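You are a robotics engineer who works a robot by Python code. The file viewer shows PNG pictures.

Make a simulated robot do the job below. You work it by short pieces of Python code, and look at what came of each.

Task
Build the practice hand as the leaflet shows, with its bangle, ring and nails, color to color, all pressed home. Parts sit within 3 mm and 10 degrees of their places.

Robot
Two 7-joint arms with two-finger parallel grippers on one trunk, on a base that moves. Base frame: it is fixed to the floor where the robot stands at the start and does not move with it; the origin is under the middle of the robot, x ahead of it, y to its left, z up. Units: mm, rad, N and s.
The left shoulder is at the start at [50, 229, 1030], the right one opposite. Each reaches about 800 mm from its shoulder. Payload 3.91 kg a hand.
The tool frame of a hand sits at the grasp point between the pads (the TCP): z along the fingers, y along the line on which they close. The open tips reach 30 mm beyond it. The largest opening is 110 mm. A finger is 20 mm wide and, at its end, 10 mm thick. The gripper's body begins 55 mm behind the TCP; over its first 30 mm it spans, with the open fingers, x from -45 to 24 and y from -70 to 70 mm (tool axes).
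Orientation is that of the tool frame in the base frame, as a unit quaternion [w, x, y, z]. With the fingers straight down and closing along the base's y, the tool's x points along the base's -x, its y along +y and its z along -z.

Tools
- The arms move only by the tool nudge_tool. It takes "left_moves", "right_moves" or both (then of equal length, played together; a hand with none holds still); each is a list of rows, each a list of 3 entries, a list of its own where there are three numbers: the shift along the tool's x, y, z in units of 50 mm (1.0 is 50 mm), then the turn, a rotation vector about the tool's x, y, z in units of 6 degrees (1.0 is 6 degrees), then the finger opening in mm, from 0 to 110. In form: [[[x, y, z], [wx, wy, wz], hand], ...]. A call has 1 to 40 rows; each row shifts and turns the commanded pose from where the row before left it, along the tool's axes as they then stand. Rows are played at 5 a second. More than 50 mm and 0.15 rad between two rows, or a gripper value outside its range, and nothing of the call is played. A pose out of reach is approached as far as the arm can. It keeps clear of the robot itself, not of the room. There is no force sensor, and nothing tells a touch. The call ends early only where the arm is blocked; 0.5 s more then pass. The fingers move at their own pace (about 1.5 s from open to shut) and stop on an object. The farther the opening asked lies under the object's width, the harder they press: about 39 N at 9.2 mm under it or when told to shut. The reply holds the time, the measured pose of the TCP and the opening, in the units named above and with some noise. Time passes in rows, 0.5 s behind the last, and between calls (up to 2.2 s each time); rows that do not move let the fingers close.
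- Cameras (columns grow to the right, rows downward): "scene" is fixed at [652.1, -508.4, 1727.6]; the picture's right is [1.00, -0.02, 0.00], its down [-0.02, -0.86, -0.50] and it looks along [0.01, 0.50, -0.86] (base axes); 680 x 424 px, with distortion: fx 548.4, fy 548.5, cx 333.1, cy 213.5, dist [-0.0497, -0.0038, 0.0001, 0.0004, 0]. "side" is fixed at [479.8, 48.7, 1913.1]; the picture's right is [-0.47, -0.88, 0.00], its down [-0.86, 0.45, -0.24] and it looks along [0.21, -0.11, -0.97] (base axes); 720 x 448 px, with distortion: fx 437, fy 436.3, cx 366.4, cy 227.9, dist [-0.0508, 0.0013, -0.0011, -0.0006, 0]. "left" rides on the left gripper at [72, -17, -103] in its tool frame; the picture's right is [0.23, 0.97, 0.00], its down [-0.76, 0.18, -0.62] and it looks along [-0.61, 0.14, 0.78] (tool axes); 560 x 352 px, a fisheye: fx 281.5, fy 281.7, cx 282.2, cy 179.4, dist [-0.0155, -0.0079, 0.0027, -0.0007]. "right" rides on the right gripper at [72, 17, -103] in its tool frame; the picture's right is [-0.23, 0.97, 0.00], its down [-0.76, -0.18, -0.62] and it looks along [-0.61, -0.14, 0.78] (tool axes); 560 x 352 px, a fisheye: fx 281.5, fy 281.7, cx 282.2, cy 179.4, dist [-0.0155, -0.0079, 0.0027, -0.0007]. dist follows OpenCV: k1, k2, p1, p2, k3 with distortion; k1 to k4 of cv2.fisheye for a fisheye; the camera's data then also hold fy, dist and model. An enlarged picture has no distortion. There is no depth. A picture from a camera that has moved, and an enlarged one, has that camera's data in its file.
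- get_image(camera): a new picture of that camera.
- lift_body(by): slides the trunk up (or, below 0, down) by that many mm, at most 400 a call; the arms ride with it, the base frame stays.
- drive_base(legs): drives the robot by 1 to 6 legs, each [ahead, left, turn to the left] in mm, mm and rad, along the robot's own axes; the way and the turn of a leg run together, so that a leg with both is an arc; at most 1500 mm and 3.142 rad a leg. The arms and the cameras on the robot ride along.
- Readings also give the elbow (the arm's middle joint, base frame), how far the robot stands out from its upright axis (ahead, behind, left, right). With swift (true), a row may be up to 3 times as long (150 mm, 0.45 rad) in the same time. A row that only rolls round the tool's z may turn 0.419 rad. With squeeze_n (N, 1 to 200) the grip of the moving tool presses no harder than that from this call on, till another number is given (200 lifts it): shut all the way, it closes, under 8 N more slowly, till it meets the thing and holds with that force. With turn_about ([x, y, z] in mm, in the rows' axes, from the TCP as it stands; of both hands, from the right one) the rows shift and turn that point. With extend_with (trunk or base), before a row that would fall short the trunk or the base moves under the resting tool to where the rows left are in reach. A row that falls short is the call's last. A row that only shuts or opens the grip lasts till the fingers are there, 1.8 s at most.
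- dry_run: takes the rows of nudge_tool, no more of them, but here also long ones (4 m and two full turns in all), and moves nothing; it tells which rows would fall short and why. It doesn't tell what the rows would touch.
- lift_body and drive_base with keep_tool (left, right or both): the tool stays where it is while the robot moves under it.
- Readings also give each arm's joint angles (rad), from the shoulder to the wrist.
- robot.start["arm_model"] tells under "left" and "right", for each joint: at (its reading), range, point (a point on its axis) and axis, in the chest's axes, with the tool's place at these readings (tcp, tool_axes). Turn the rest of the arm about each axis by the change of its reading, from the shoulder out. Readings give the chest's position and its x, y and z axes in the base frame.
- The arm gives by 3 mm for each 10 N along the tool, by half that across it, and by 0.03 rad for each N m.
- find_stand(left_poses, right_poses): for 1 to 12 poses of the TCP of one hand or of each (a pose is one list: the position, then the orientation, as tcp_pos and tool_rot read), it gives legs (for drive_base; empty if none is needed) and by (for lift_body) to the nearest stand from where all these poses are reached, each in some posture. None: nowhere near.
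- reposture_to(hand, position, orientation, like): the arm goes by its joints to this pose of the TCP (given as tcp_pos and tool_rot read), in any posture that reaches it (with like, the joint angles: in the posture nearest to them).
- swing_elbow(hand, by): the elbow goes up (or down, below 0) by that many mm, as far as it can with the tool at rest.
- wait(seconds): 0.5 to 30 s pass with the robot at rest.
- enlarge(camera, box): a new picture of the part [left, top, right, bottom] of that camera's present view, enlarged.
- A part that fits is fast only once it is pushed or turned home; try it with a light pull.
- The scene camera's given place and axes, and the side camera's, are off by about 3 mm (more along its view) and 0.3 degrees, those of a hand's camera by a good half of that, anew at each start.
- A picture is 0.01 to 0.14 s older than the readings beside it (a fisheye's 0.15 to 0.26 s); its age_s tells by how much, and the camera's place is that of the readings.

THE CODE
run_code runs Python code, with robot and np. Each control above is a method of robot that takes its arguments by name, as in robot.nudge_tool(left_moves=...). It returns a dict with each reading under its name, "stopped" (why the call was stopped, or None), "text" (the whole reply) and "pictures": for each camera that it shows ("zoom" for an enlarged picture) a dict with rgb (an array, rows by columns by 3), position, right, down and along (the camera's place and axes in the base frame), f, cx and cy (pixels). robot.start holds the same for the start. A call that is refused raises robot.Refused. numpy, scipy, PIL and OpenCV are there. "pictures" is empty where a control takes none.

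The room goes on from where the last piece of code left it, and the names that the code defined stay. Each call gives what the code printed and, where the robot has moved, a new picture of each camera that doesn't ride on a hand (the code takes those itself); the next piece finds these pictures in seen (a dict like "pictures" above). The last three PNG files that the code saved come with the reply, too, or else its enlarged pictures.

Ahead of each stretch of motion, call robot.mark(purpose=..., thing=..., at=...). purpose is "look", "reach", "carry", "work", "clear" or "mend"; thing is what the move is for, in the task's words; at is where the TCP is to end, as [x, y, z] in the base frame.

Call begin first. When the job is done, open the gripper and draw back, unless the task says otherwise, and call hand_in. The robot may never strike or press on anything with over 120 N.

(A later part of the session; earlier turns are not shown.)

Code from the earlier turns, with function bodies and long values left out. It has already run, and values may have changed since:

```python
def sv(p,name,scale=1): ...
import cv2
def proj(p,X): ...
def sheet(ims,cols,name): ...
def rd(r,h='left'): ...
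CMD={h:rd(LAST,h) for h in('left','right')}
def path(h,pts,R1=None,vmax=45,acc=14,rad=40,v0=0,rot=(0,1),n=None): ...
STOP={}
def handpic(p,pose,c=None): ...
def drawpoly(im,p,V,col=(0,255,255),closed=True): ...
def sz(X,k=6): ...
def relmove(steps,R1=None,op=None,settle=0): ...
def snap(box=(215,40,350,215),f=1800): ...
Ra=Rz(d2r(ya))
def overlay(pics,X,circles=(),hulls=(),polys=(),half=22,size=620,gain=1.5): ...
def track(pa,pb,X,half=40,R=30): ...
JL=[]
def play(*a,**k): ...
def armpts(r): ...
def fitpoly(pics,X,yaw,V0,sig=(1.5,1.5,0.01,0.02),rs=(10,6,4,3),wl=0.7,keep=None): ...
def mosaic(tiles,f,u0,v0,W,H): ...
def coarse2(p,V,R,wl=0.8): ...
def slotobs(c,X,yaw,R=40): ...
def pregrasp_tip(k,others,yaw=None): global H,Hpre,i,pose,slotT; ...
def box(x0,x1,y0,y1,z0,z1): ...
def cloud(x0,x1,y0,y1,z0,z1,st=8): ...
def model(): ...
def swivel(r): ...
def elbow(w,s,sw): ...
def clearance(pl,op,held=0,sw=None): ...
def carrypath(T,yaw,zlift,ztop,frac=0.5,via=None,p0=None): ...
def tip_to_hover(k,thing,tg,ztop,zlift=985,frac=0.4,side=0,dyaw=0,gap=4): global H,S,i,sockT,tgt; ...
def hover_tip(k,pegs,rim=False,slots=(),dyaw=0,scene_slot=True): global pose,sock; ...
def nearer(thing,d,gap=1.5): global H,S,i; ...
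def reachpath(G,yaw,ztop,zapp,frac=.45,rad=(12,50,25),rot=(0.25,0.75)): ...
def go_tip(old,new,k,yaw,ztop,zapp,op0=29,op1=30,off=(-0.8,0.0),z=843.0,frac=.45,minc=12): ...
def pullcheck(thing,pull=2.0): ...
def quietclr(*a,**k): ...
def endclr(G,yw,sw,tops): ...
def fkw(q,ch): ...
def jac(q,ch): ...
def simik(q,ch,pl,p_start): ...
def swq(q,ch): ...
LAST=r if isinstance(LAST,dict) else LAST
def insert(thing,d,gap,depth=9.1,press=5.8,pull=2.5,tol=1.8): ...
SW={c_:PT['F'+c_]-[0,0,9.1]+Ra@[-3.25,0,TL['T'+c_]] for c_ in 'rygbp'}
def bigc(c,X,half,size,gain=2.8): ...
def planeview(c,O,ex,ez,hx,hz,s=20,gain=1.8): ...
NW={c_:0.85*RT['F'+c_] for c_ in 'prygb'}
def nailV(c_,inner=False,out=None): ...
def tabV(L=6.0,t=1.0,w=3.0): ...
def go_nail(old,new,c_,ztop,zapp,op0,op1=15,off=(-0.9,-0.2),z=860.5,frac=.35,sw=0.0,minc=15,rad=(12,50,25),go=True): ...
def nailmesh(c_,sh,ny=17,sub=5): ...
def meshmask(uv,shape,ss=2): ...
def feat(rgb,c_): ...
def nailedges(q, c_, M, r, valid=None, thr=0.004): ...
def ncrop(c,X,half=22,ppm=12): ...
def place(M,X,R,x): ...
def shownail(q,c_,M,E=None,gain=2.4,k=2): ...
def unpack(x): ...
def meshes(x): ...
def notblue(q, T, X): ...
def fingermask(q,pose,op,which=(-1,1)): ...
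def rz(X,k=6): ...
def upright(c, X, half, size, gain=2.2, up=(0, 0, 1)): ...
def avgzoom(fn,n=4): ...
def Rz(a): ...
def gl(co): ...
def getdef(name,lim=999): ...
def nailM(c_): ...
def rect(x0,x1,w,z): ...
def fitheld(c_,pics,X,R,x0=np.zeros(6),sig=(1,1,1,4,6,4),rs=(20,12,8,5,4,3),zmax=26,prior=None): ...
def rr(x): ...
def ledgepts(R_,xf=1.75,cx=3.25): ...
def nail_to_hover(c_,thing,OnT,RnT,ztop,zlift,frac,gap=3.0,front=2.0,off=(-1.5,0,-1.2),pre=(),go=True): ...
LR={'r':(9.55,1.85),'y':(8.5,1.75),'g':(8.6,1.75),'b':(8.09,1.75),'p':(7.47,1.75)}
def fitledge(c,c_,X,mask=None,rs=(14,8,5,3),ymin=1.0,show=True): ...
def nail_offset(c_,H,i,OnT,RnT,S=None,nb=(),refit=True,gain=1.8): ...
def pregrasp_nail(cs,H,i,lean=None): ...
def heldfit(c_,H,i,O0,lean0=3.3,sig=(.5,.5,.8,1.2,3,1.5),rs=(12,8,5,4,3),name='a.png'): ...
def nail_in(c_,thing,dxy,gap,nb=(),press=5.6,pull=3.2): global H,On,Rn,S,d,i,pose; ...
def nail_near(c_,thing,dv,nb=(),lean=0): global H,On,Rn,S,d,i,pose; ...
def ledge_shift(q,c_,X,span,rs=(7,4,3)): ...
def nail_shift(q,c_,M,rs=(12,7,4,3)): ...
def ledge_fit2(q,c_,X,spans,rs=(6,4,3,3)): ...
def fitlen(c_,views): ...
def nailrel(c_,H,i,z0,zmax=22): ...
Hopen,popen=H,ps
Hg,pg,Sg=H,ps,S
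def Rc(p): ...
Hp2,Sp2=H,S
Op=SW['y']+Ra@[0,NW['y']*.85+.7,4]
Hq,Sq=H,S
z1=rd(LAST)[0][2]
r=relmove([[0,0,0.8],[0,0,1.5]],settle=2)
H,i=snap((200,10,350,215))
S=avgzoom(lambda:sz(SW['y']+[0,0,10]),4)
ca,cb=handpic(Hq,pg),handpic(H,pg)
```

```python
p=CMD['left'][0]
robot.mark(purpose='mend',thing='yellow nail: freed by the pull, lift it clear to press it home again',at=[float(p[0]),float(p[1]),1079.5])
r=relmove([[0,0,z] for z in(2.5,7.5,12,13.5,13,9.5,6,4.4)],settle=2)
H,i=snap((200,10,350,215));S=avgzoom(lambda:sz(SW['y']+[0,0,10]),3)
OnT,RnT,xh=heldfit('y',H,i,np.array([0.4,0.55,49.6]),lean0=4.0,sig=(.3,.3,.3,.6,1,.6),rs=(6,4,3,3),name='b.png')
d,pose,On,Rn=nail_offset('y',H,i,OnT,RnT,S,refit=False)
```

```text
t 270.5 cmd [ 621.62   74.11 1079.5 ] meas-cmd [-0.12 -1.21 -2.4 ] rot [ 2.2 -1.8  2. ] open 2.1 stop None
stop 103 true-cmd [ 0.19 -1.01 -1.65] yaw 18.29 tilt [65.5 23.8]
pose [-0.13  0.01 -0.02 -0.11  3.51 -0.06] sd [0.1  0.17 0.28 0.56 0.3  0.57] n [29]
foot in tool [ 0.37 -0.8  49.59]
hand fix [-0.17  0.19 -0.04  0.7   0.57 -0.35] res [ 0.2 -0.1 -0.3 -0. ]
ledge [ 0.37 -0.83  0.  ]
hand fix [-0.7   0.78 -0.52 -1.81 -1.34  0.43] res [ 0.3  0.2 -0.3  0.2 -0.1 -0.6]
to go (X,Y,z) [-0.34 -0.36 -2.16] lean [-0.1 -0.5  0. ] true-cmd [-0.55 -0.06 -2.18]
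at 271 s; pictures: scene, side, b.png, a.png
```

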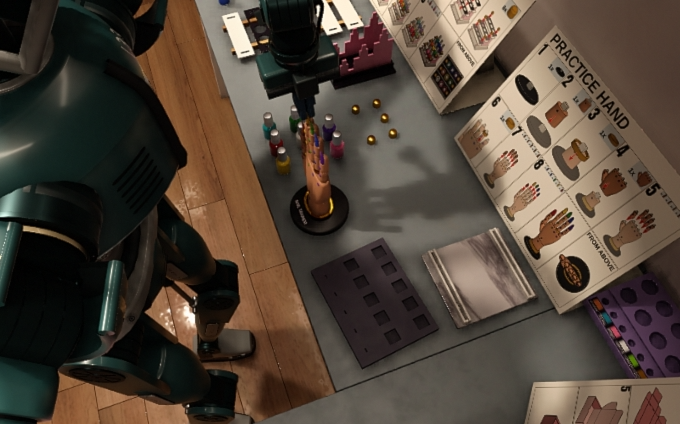

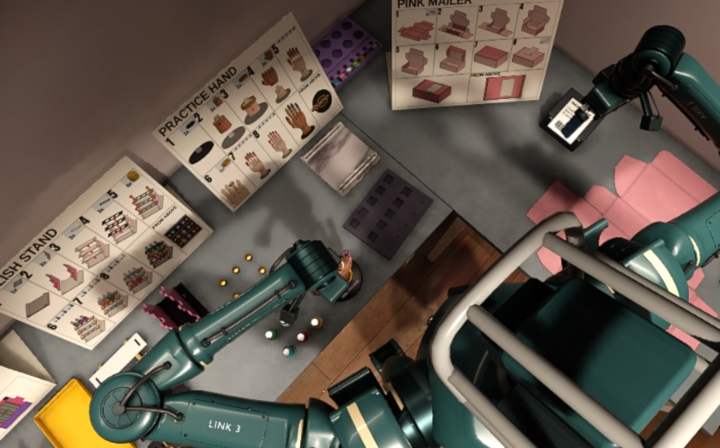

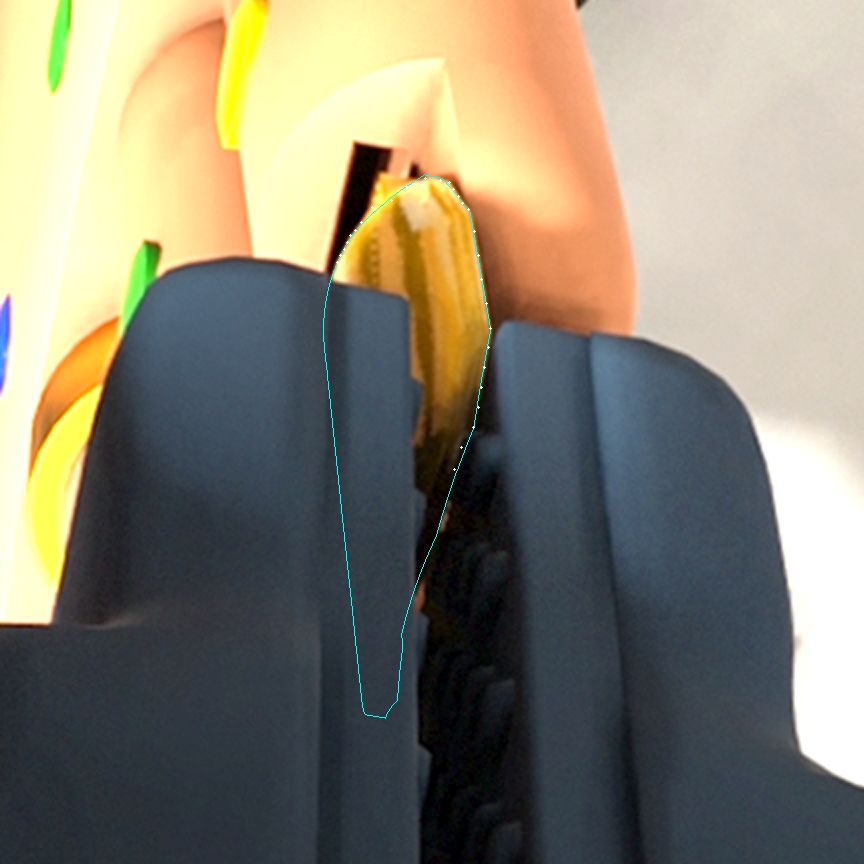

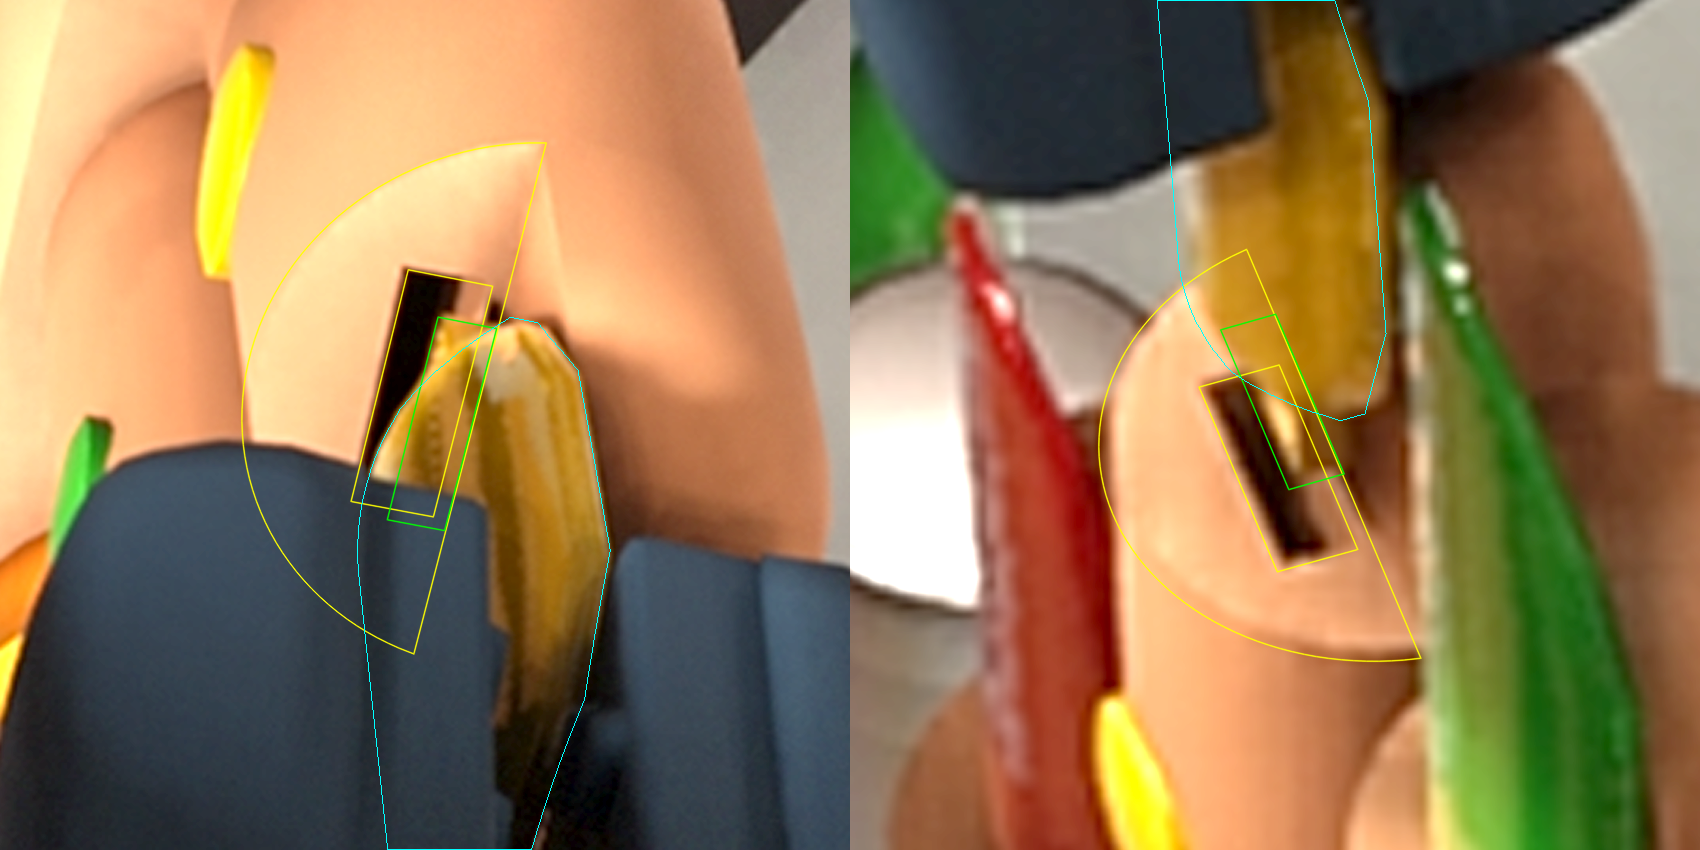

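```python
SEQ=[('free 1079.5',H,S)]
def shot(tag,c_='y',n=3):
    global H,i,S
    H,i=snap((225,60,335,170));S=avgzoom(lambda:sz(SW[c_]+[0,0,10]),n);SEQ.append((tag,H,S))
def strip(seq,c_,pg,name='a.png',size=400):
    a=overlay([handpic(h_,pg) for _,h_,_ in seq],SW[c_]+Ra@[0,3,2],half=9,size=size,gain=1.5)
    b=[upright(s_,SW[c_]+[0,0,5],10,size,gain=2.0)['rgb'].copy() for _,_,s_ in seq]
    for im,(tag,_,_) in zip(b,seq):
        cv2.putText(im,tag,(5,20),0,.6,(255,255,255),1)
        for y_ in range(0,size,40): cv2.line(im,(0,y_),(12,y_),(0,255,255),1);cv2.line(im,(size-12,y_),(size,y_),(0,255,255),1)
    sheet(list(a)+b,len(seq),name)
z0=rd(LAST)[0][2];dd=Ra@[-0.45,0.1,0];p=CMD['left'][0]
robot.mark(purpose='carry',thing='yellow nail',at=[float(p[0]),float(p[1]),1070.0])
r=relmove([dd+[0,0,-z] for z in(1.0,3.0,5.5,7.3)],settle=1);print('down',round(z0-rd(r)[0][2],2))
shot('in %.1f'%CMD['left'][0][2])
strip(SEQ+[('earlier press',Hp2,Sp2)],'y',pg)
```

```text
t 271.6 cmd [ 621.16   74.07 1072.2 ] meas-cmd [-0.76 -0.87  1.1 ] rot [-0.6 -2.2  1.9] open 2.1 stop None
down 3.8
stop 104 true-cmd [-0.61 -0.18  0.99] yaw 18.28 tilt [66.7 22.4]
at 272 s; pictures: scene, side, a.png
```

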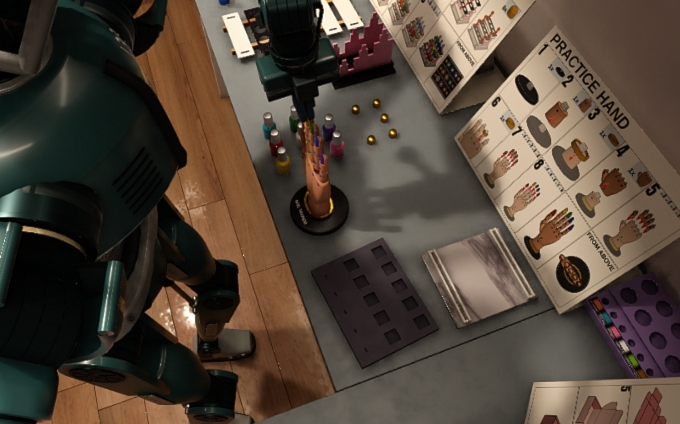

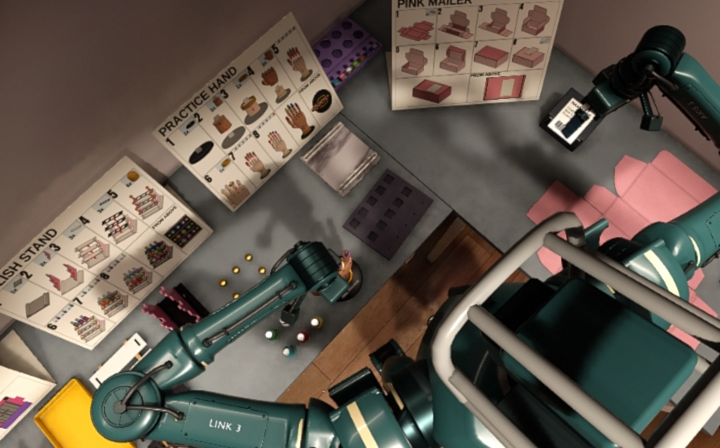

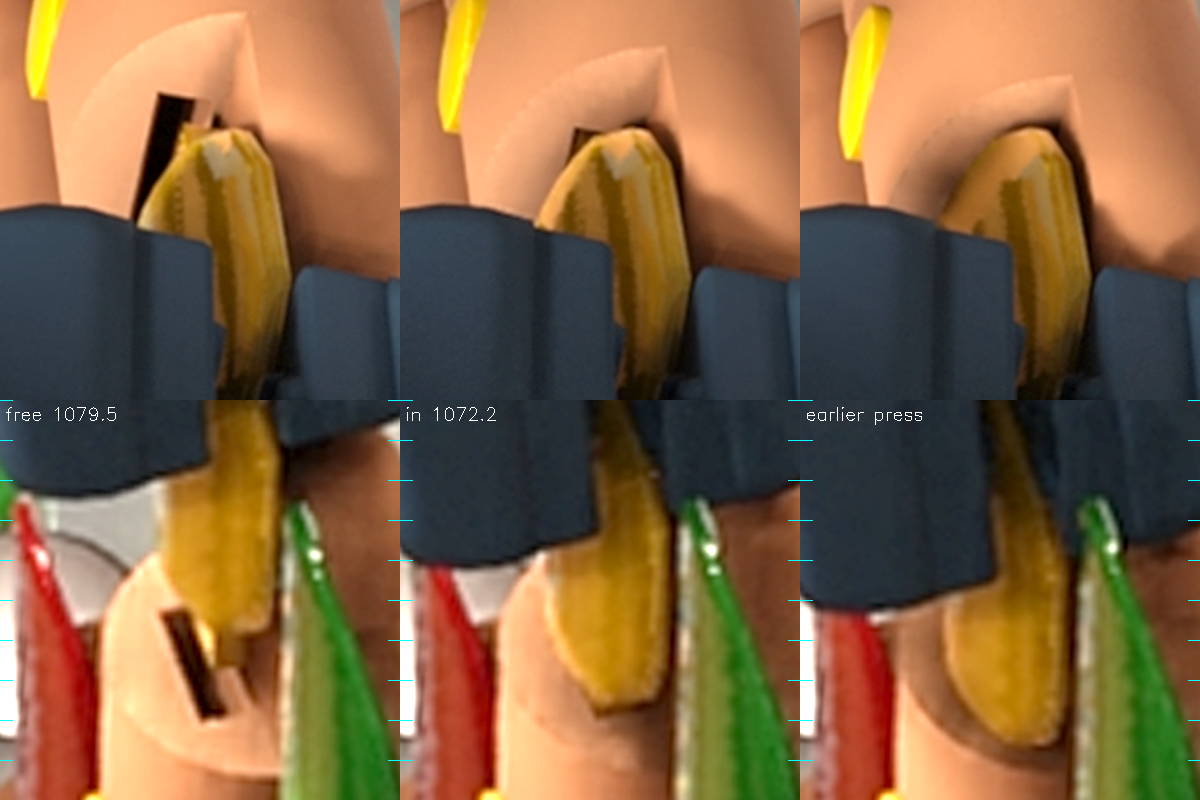

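```python
p=CMD['left'][0];z0=rd(LAST)[0][2]
robot.mark(purpose='work',thing='press home: yellow nail',at=[float(p[0]),float(p[1]),1070.0])
r=relmove([[0,0,-z] for z in (2.2,4.8,7.4,9.2)],settle=2);print('went down',z0-rd(r)[0][2],rd(r)[0][2])
shot('press %.1f'%CMD['left'][0][2])
strip(SEQ[1:]+[('earlier press',Hp2,Sp2)],'y',pg)
```

```text
t 272.9 cmd [ 621.16   74.07 1063.  ] meas-cmd [0.24 0.63 6.6 ] rot [ 1.9 -9.   1.9] open 2.1 stop None
went down 3.7000000000000455 1069.6
stop 105 true-cmd [-0.23 -0.12  6.48] yaw 18.33 tilt [73.3 23.9]
at 273 s; pictures: scene, side, a.png
```

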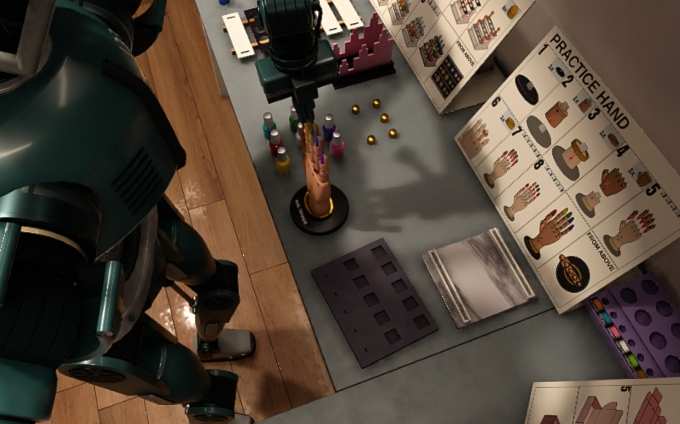

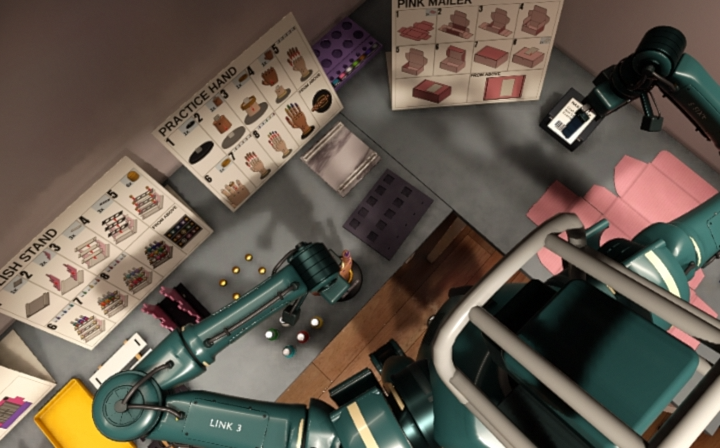

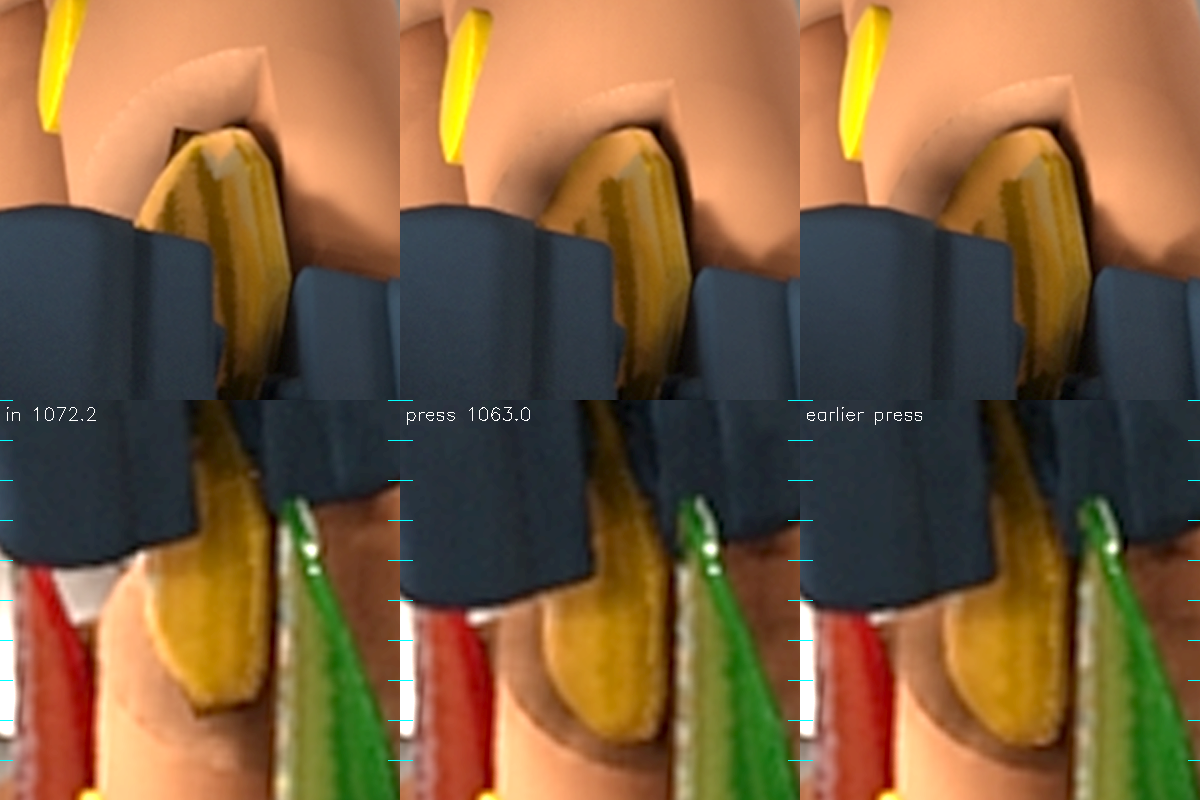

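```python
p=CMD['left'][0]
robot.mark(purpose='work',thing='light pull: yellow nail',at=[float(p[0]),float(p[1]),1070.0])
up=1072.0-p[2];r=relmove([[0,0,up*.45],[0,0,up*.8],[0,0,up*.95],[0,0,up]],settle=1)
shot('pull %.1f'%CMD['left'][0][2])
ca,cb=handpic(SEQ[-2][1],pg),handpic(H,pg)
print('tip corner moved px',track(ca,cb,SW['y']+Ra@[1.75,LR['y'][0]+.7,0],20,22),'nail moved px',track(ca,cb,Op,20,22))
strip(SEQ[1:],'y',pg)
```

```text
t 274.0 cmd [ 621.16   74.07 1072.  ] meas-cmd [ 0.74  0.73 -2.1 ] rot [-0.6 -2.2  1.9] open 2.1 stop None
stop 106 true-cmd [ 0.44 -0.61 -1.67] yaw 18.31 tilt [66.4 20.7]
tip corner moved px (array([-0.085, -0.88 ]), np.float32(0.98802924)) nail moved px (array([-0.358, -0.081]), np.float32(0.9870574))
at 274 s; pictures: scene, side, a.png
```

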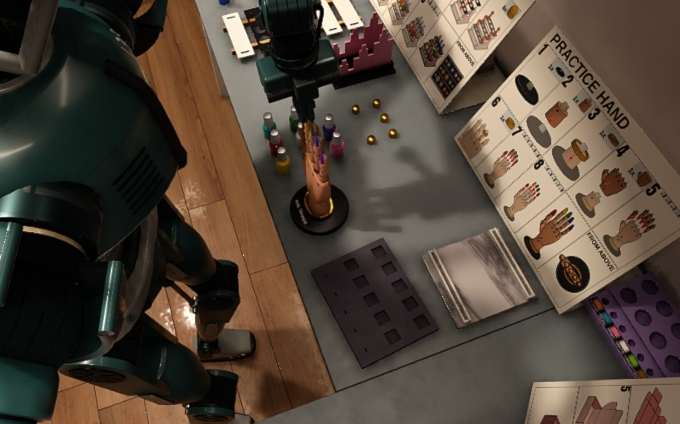

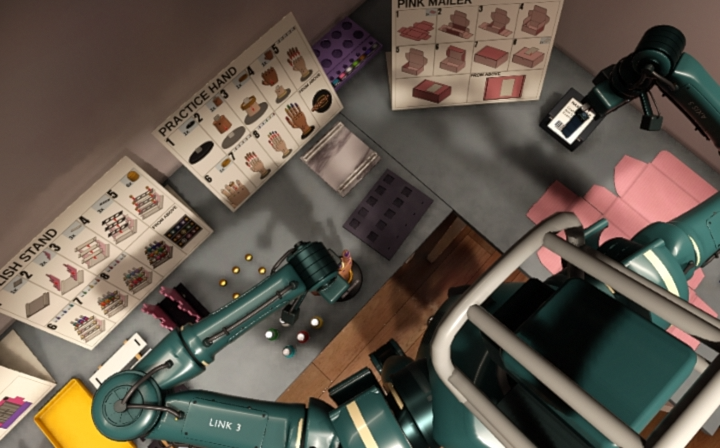

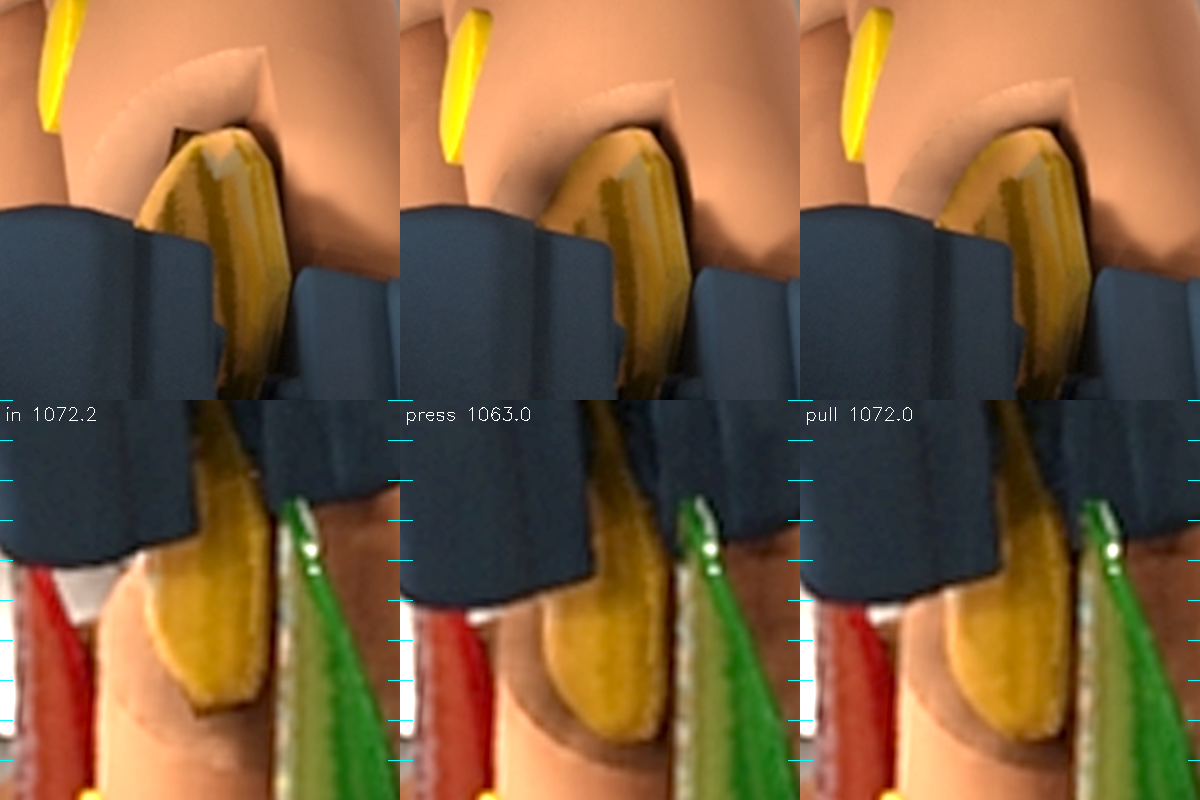

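```python
p,R0_=CMD['left'];R1=R0_.copy()
foot=SW['r']+Ra@[-0.2,0,0.0];G=foot-R1@np.array([0,-0.8,49.8]);Gc=G-Ra@np.array([-0.9,0,-1.2]);hov=Gc+[0,0,15];print(G,Gc)
a=np.array([p[0],p[1],1069.8])
robot.mark(purpose='clear',thing='yellow nail',at=[float(a[0]),float(a[1]),1095.0])
r=play([(a,R0_),(a,R0_),(a,R0_)],[0,0,15])
shot('released')
pl=path('left',[np.array([p[0],p[1],1100.]),np.array([hov[0],hov[1],1100.]),hov],R1,vmax=24,acc=6,rad=[12,12])
print([np.round(q_).astype(int).tolist() for q_,_ in pl]);clearance(pl[2:-2],15)
strip(SEQ[2:],'y',pg)
```

```text
[ 612.792   99.03  1020.026] [ 613.647   99.311 1021.226]
t 274.9 cmd [ 621.16   74.07 1069.8 ] meas-cmd [ 0.04  1.03 -2.7 ] rot [-0.6 -2.2  1.9] open 15.1 stop None
stop 107 true-cmd [-0.02  1.33 -2.65] yaw 18.35 tilt [66.9 20.9]
[[621, 74, 1073], [621, 74, 1082], [621, 76, 1095], [616, 92, 1099], [614, 99, 1081], [614, 99, 1062], [614, 99, 1048], [614, 99, 1040], [614, 99, 1036]]
clearance {'camera': (131, [614, 99, 1048]), 'body': (38, [614, 99, 1048]), 'fingers': (-5, [621, 74, 1076]), 'forearm': (144, [614, 99, 1048]), 'upper': (282, [621, 74, 1076]), 'elbow': (322, [621, 74, 1076])}
at 275 s; pictures: scene, side, a.png
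```

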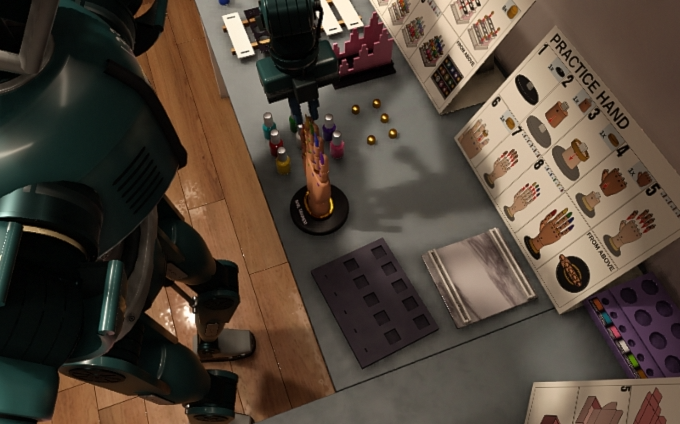

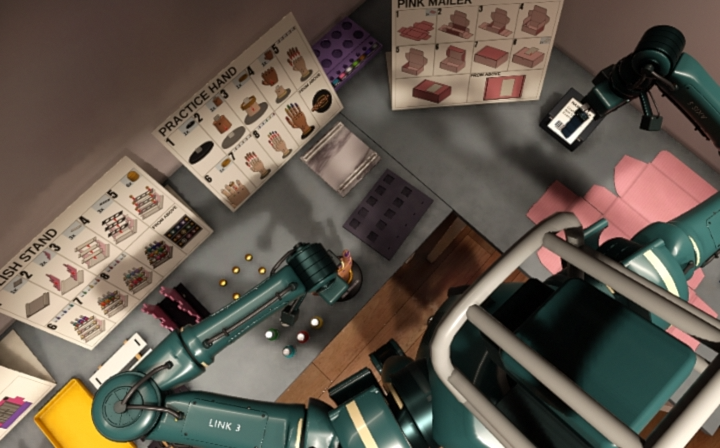

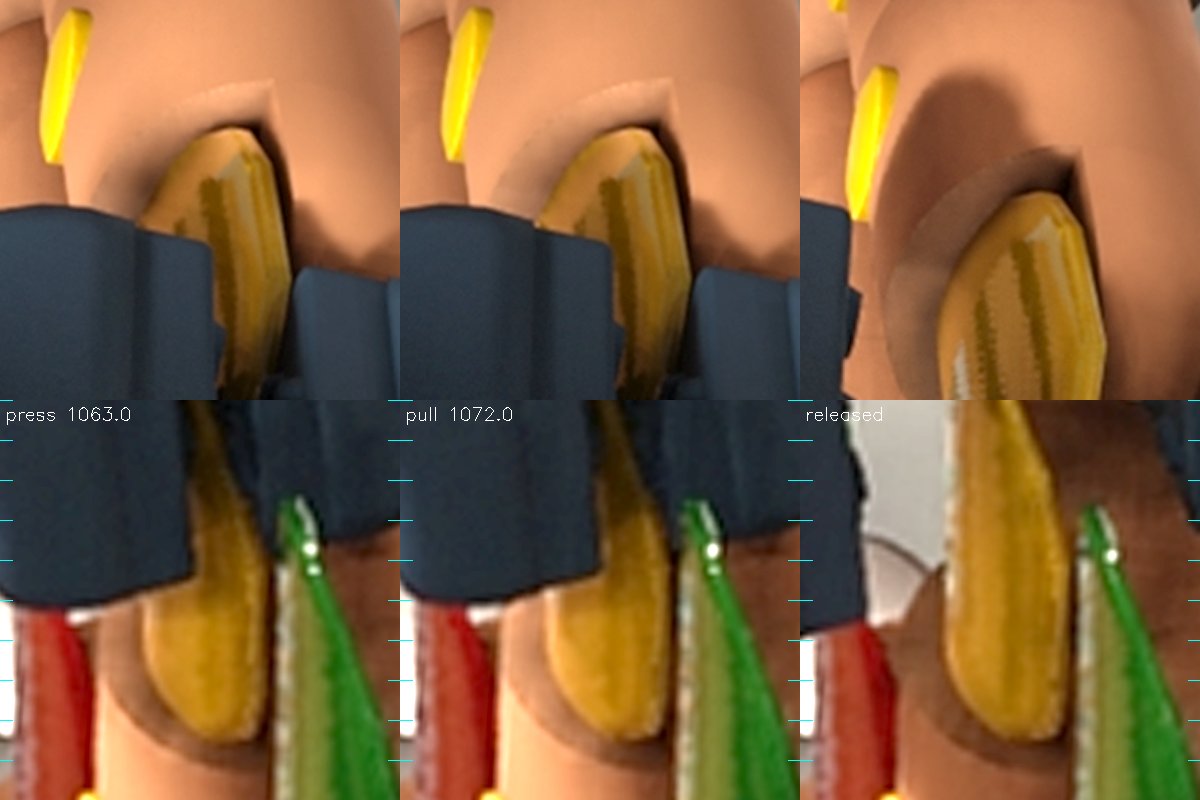

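```python
robot.mark(purpose='mend',thing='red nail (stands 1 mm proud): grip it to press it home again',at=list(map(float,Gc)))
r=play(pl+[pl[-1]]*2,15)
H,i=snap((200,10,350,215));S=avgzoom(lambda:sz(SW['r']+[0,0,20]),3)
ps,On,Rn=nailrel('r',H,i,0.0,zmax=26)
sv(upright(S,SW['r']+[0,0,22],30,800,gain=2.2),'c.png')
c=handpic(H,ps);sv(dict(rgb=overlay([c],SW['r']+[0,0,5],half=20,size=900,gain=2.2)[0]),'b.png')
```

```text
t 277.2 cmd [ 613.65   99.31 1036.23] meas-cmd [-0.05 -1.41 -2.03] rot [-0.6 -2.2  1.9] open 15.1 stop None
stop 108 true-cmd [-0.14 -1.09 -2.26] yaw 18.29 tilt [66.7 21.1]
hand fix [ 0.24 -0.07  0.03 -0.24 -0.7   0.04] res [ 0.2  0.1 -0.2 -0. ]
pose [-0.26  0.61 -0.16 -1.64 -0.68 -1.14] sd [0.09 0.24 0.44 0.38 0.14 0.3 ] n [125]
foot in tool [ 1.25 -2.58 63.84] true-cmd [-0.27 -1.14 -2.23]
at 277 s; pictures: scene, side, a.png, c.png, b.png
```

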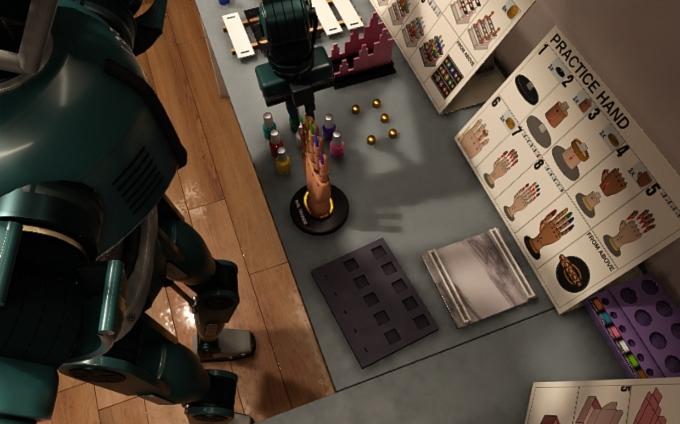

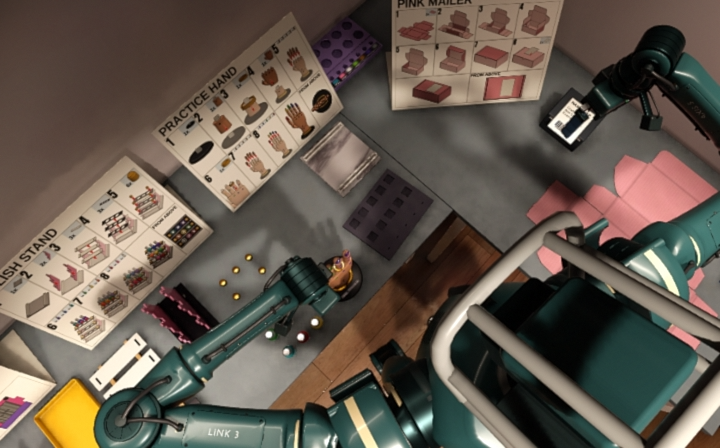

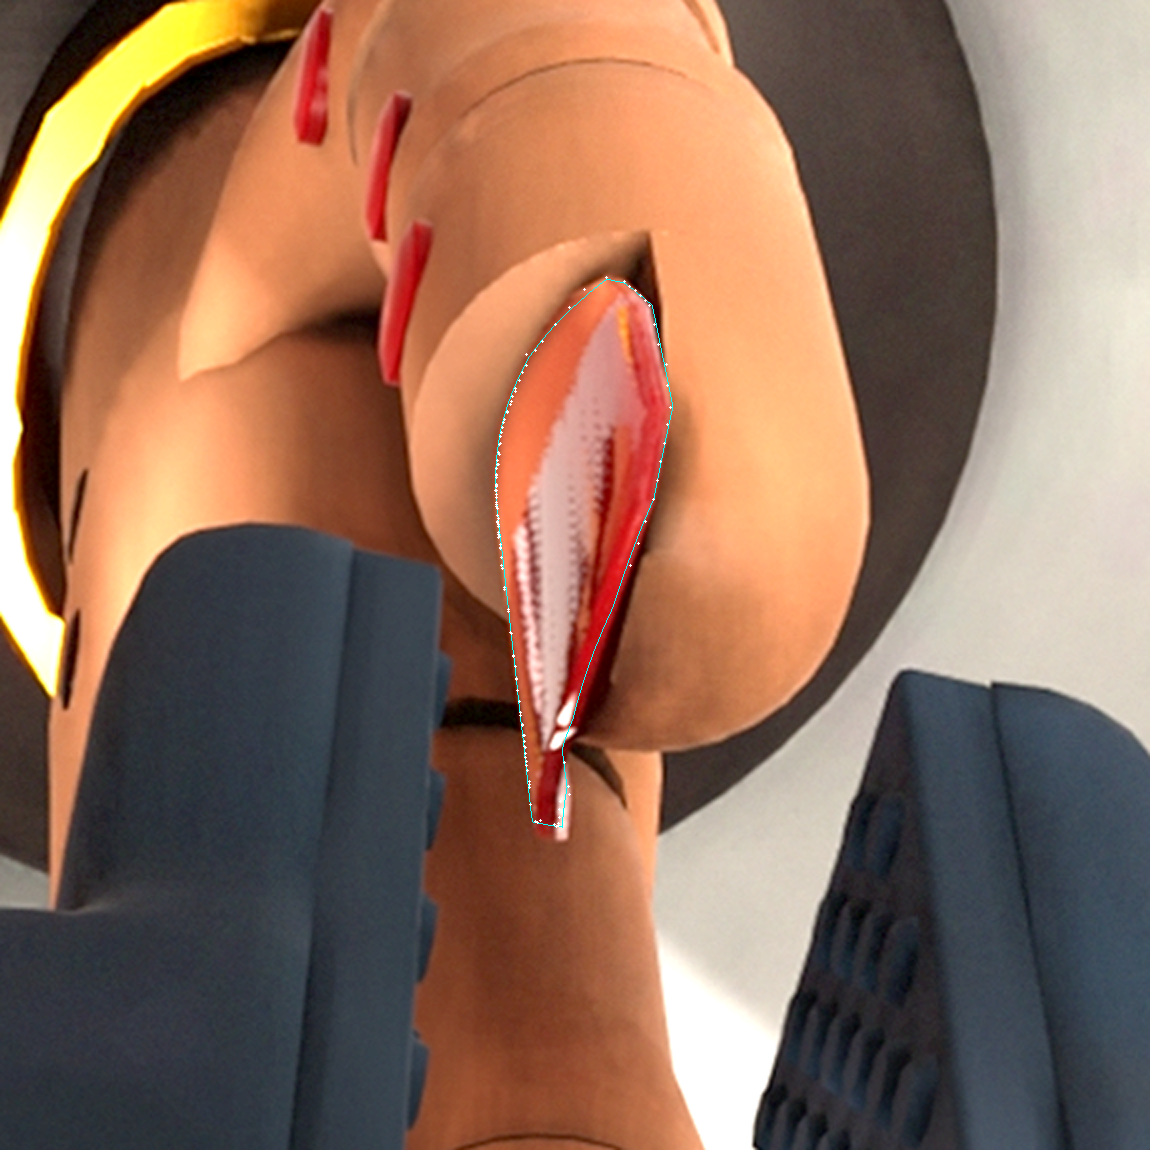

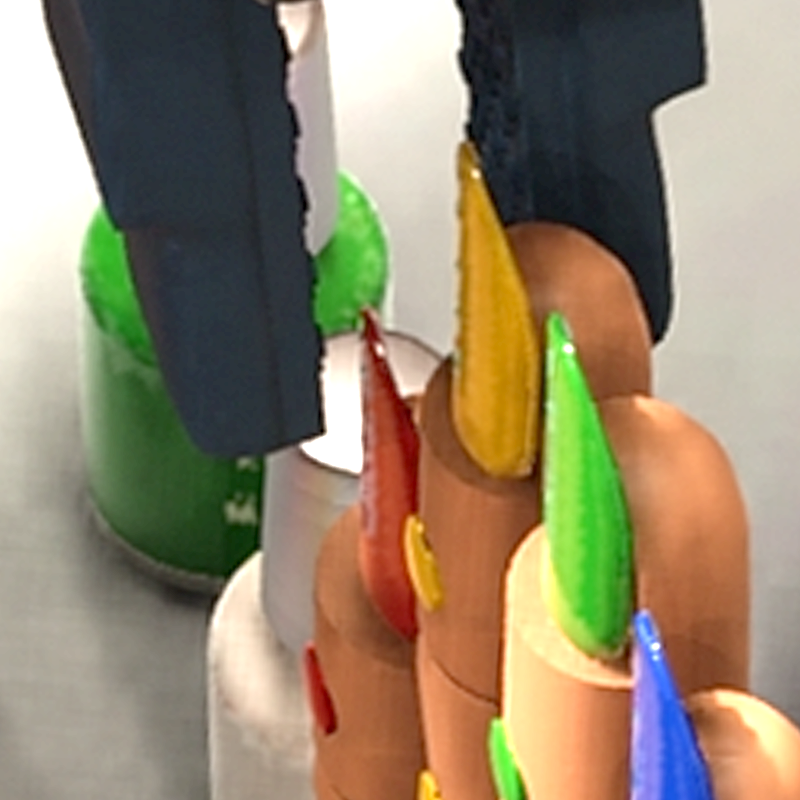

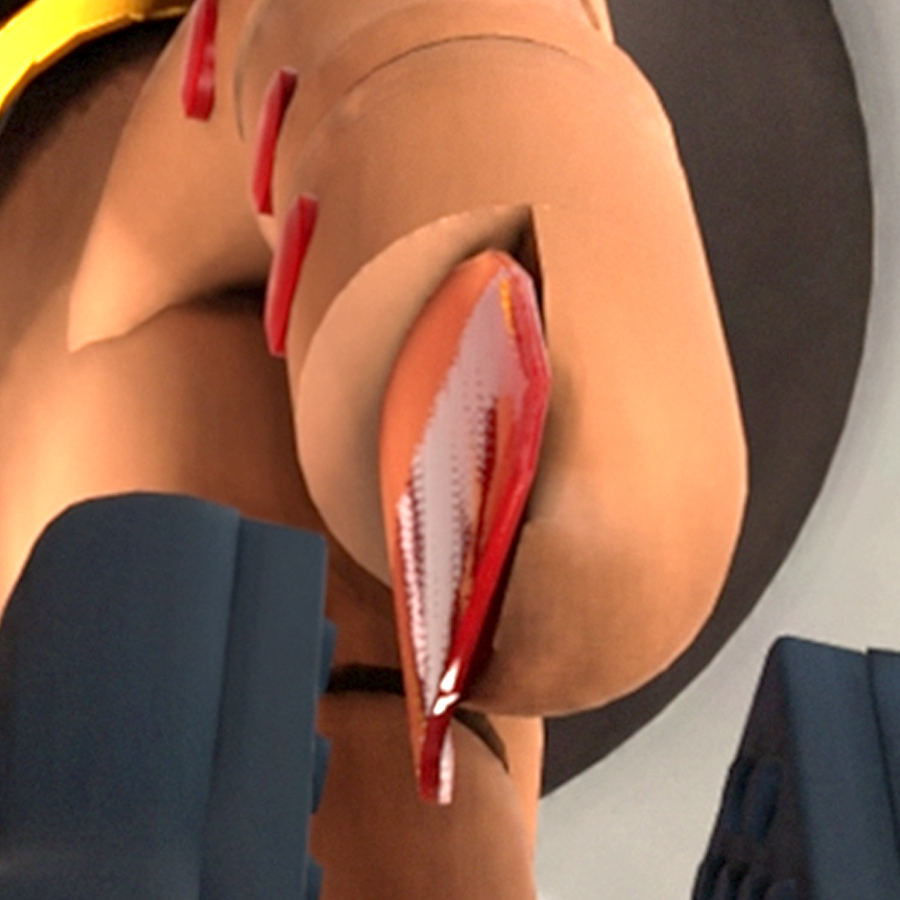

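```python
dd=Ra@np.array([-0.75,0.6,0]);dz=-14.0
r=relmove([dd*.6+[0,0,dz*.25],dd+[0,0,dz*.65],dd+[0,0,dz*.92],dd+[0,0,dz]],settle=2)
H,i=snap((200,10,350,215));S=avgzoom(lambda:sz(SW['r']+[0,0,14]),3)
ps,On,Rn=nailrel('r',H,i,0.0,zmax=26)
sv(upright(S,SW['r']+[0,0,16],24,800,gain=2.2),'c.png')
```

```text
t 278.5 cmd [ 612.75   99.65 1022.23] meas-cmd [-1.05  0.35 -2.13] rot [-0.6 -2.2  1.9] open 15.1 stop None
stop 109 true-cmd [-0.91 -0.35 -2.33] yaw 18.33 tilt [66.6 20.6]
hand fix [-0.07  0.14 -0.06  0.49  0.2  -0.26] res [ 0.2  0.1 -0.2 -0.2]
pose [-0.05  0.25 -0.03 -0.58 -0.33 -0.85] sd [0.07 0.2  0.29 0.5  0.15 0.27] n [118]
foot in tool [-0.62  0.03 49.71] true-cmd [-1.    0.11 -2.39]
at 279 s; pictures: scene, side, a.png, c.png
```

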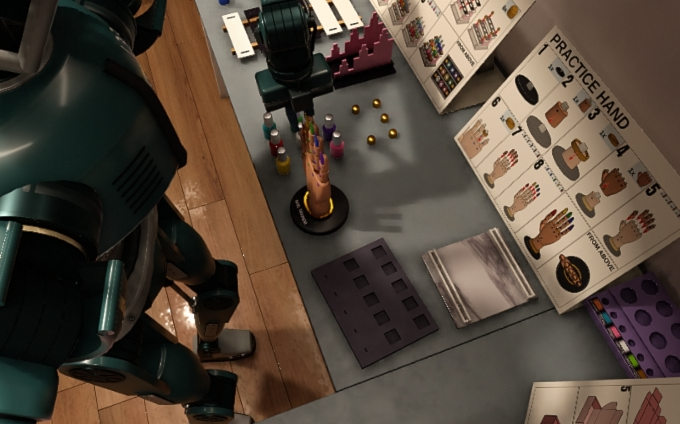

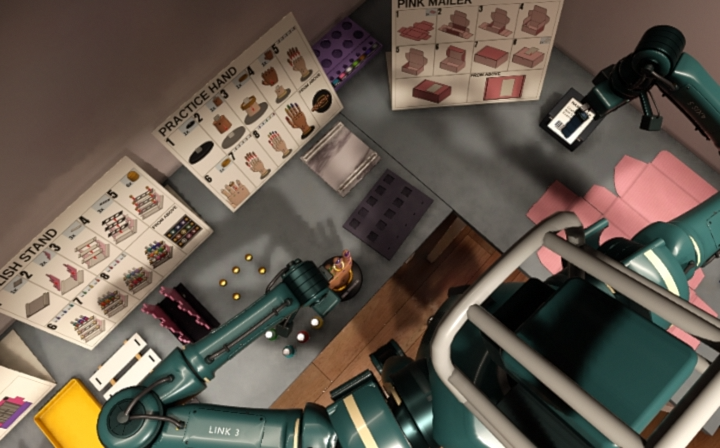

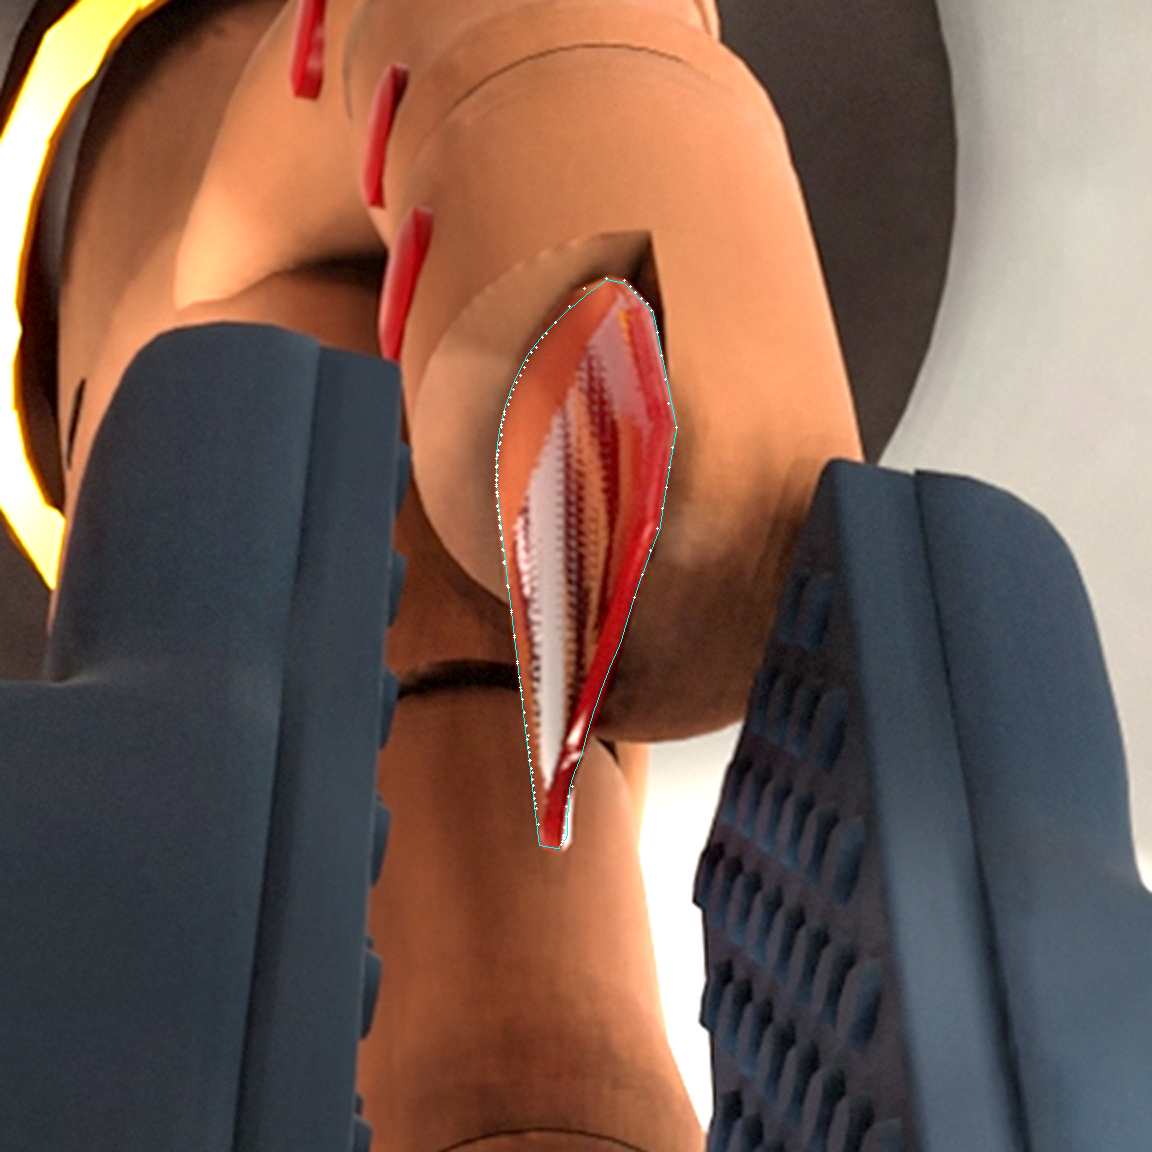

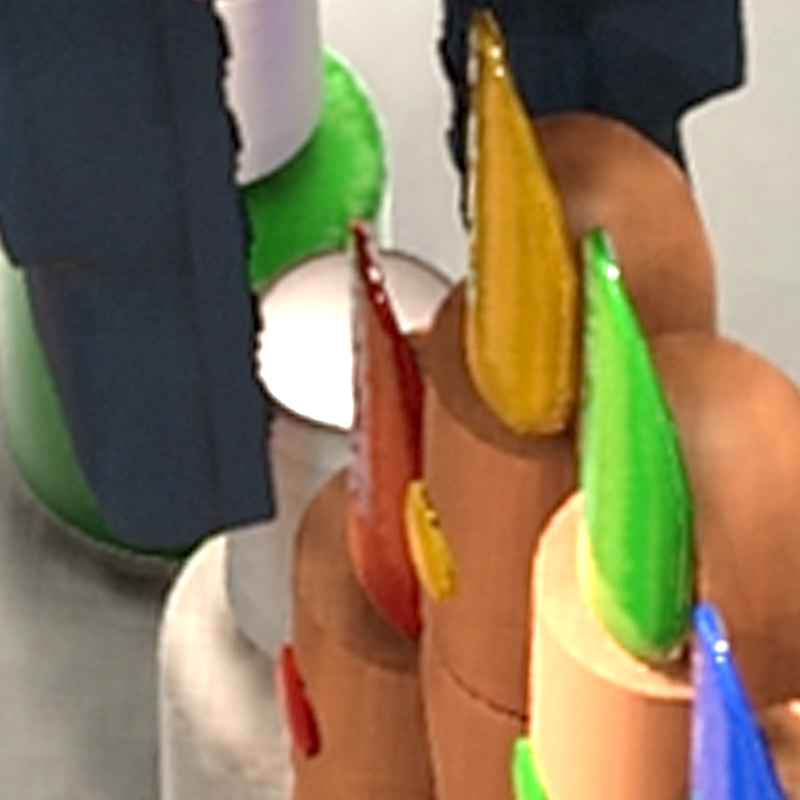

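```python
Hr0,pr0,Sr0=H,ps,S
def seat_hand(c_,H_,ps_,op):
    c=handpic(H_,ps_);X0=SW[c_]+Ra@[-0.2,0,0]
    q=ncrop(c,X0+[0,0,14],24);m=cv2.dilate(fingermask(q,ps_,op),np.ones((5,5)))
    xh,On_,Rn_,ims=fitheld(c_,[(q,m,2.0)],X0,Ra,sig=(1,1,.02,.05,.1,.2),rs=(12,8,5,4,3),zmax=14)
    M=nailM(c_)@Rn_.T+On_;mm=meshmask(proj(c,M.reshape(-1,3)).reshape(*M.shape[:3],2),c['rgb'].shape[:2],1)|fingermask(c,ps_,op)
    X2=fitledge(c,c_,SW[c_],cv2.dilate(mm,np.ones((9,9))))
    print(c_,'nail - ledge',np.round(Ra.T@(On_-X2),2))
    q=ncrop(c,X0+Ra@[0,2,3],12,20);im=shownail(q,c_,M,k=1,gain=2.2)
    arc,_,ln,_,yc=ledgepts(*LR[c_]);drawpoly(im,q,np.vstack([[LR[c_][1],yc,0],arc,[LR[c_][1],-yc,0]])@Ra.T+X2,(0,255,0))
    return im
print(LR,NW)
ims=[seat_hand('y',Hopen,popen,15.6),seat_hand('y',SEQ[-1][1],STOP[107],15.1),seat_hand('r',Hr0,pr0,15.1)]
sheet(ims,3,'a.png')
```

```text
{'r': (9.55, 1.85), 'y': (8.5, 1.75), 'g': (8.6, 1.75), 'b': (8.09, 1.75), 'p': (7.47, 1.75)} {'p': np.float64(6.34855029573389), 'r': np.float64(8.323786557634989), 'y': np.float64(7.22118805201635), 'g': np.float64(7.305870979027785), 'b': np.float64(6.877828125550515)}
pose [ 0.35 -0.59  0.    0.   -0.01 -0.01] sd [0.04 0.08 0.02 0.05 0.1  0.19] n [75]
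y nail - ledge [-0.39 -0.32  0.  ]
pose [ 1.42  0.01  0.   -0.   -0.01 -0.11] sd [0.04 0.08 0.02 0.05 0.1  0.28] n [72]
y nail - ledge [-0.42  0.04  0.  ]
pose [-0.01  0.17  0.   -0.   -0.02 -0.41] sd [0.05 0.08 0.02 0.05 0.11 0.46] n [73]
r nail - ledge [-0.3   0.28  0.  ]
at 279 s; pictures: a.png
```

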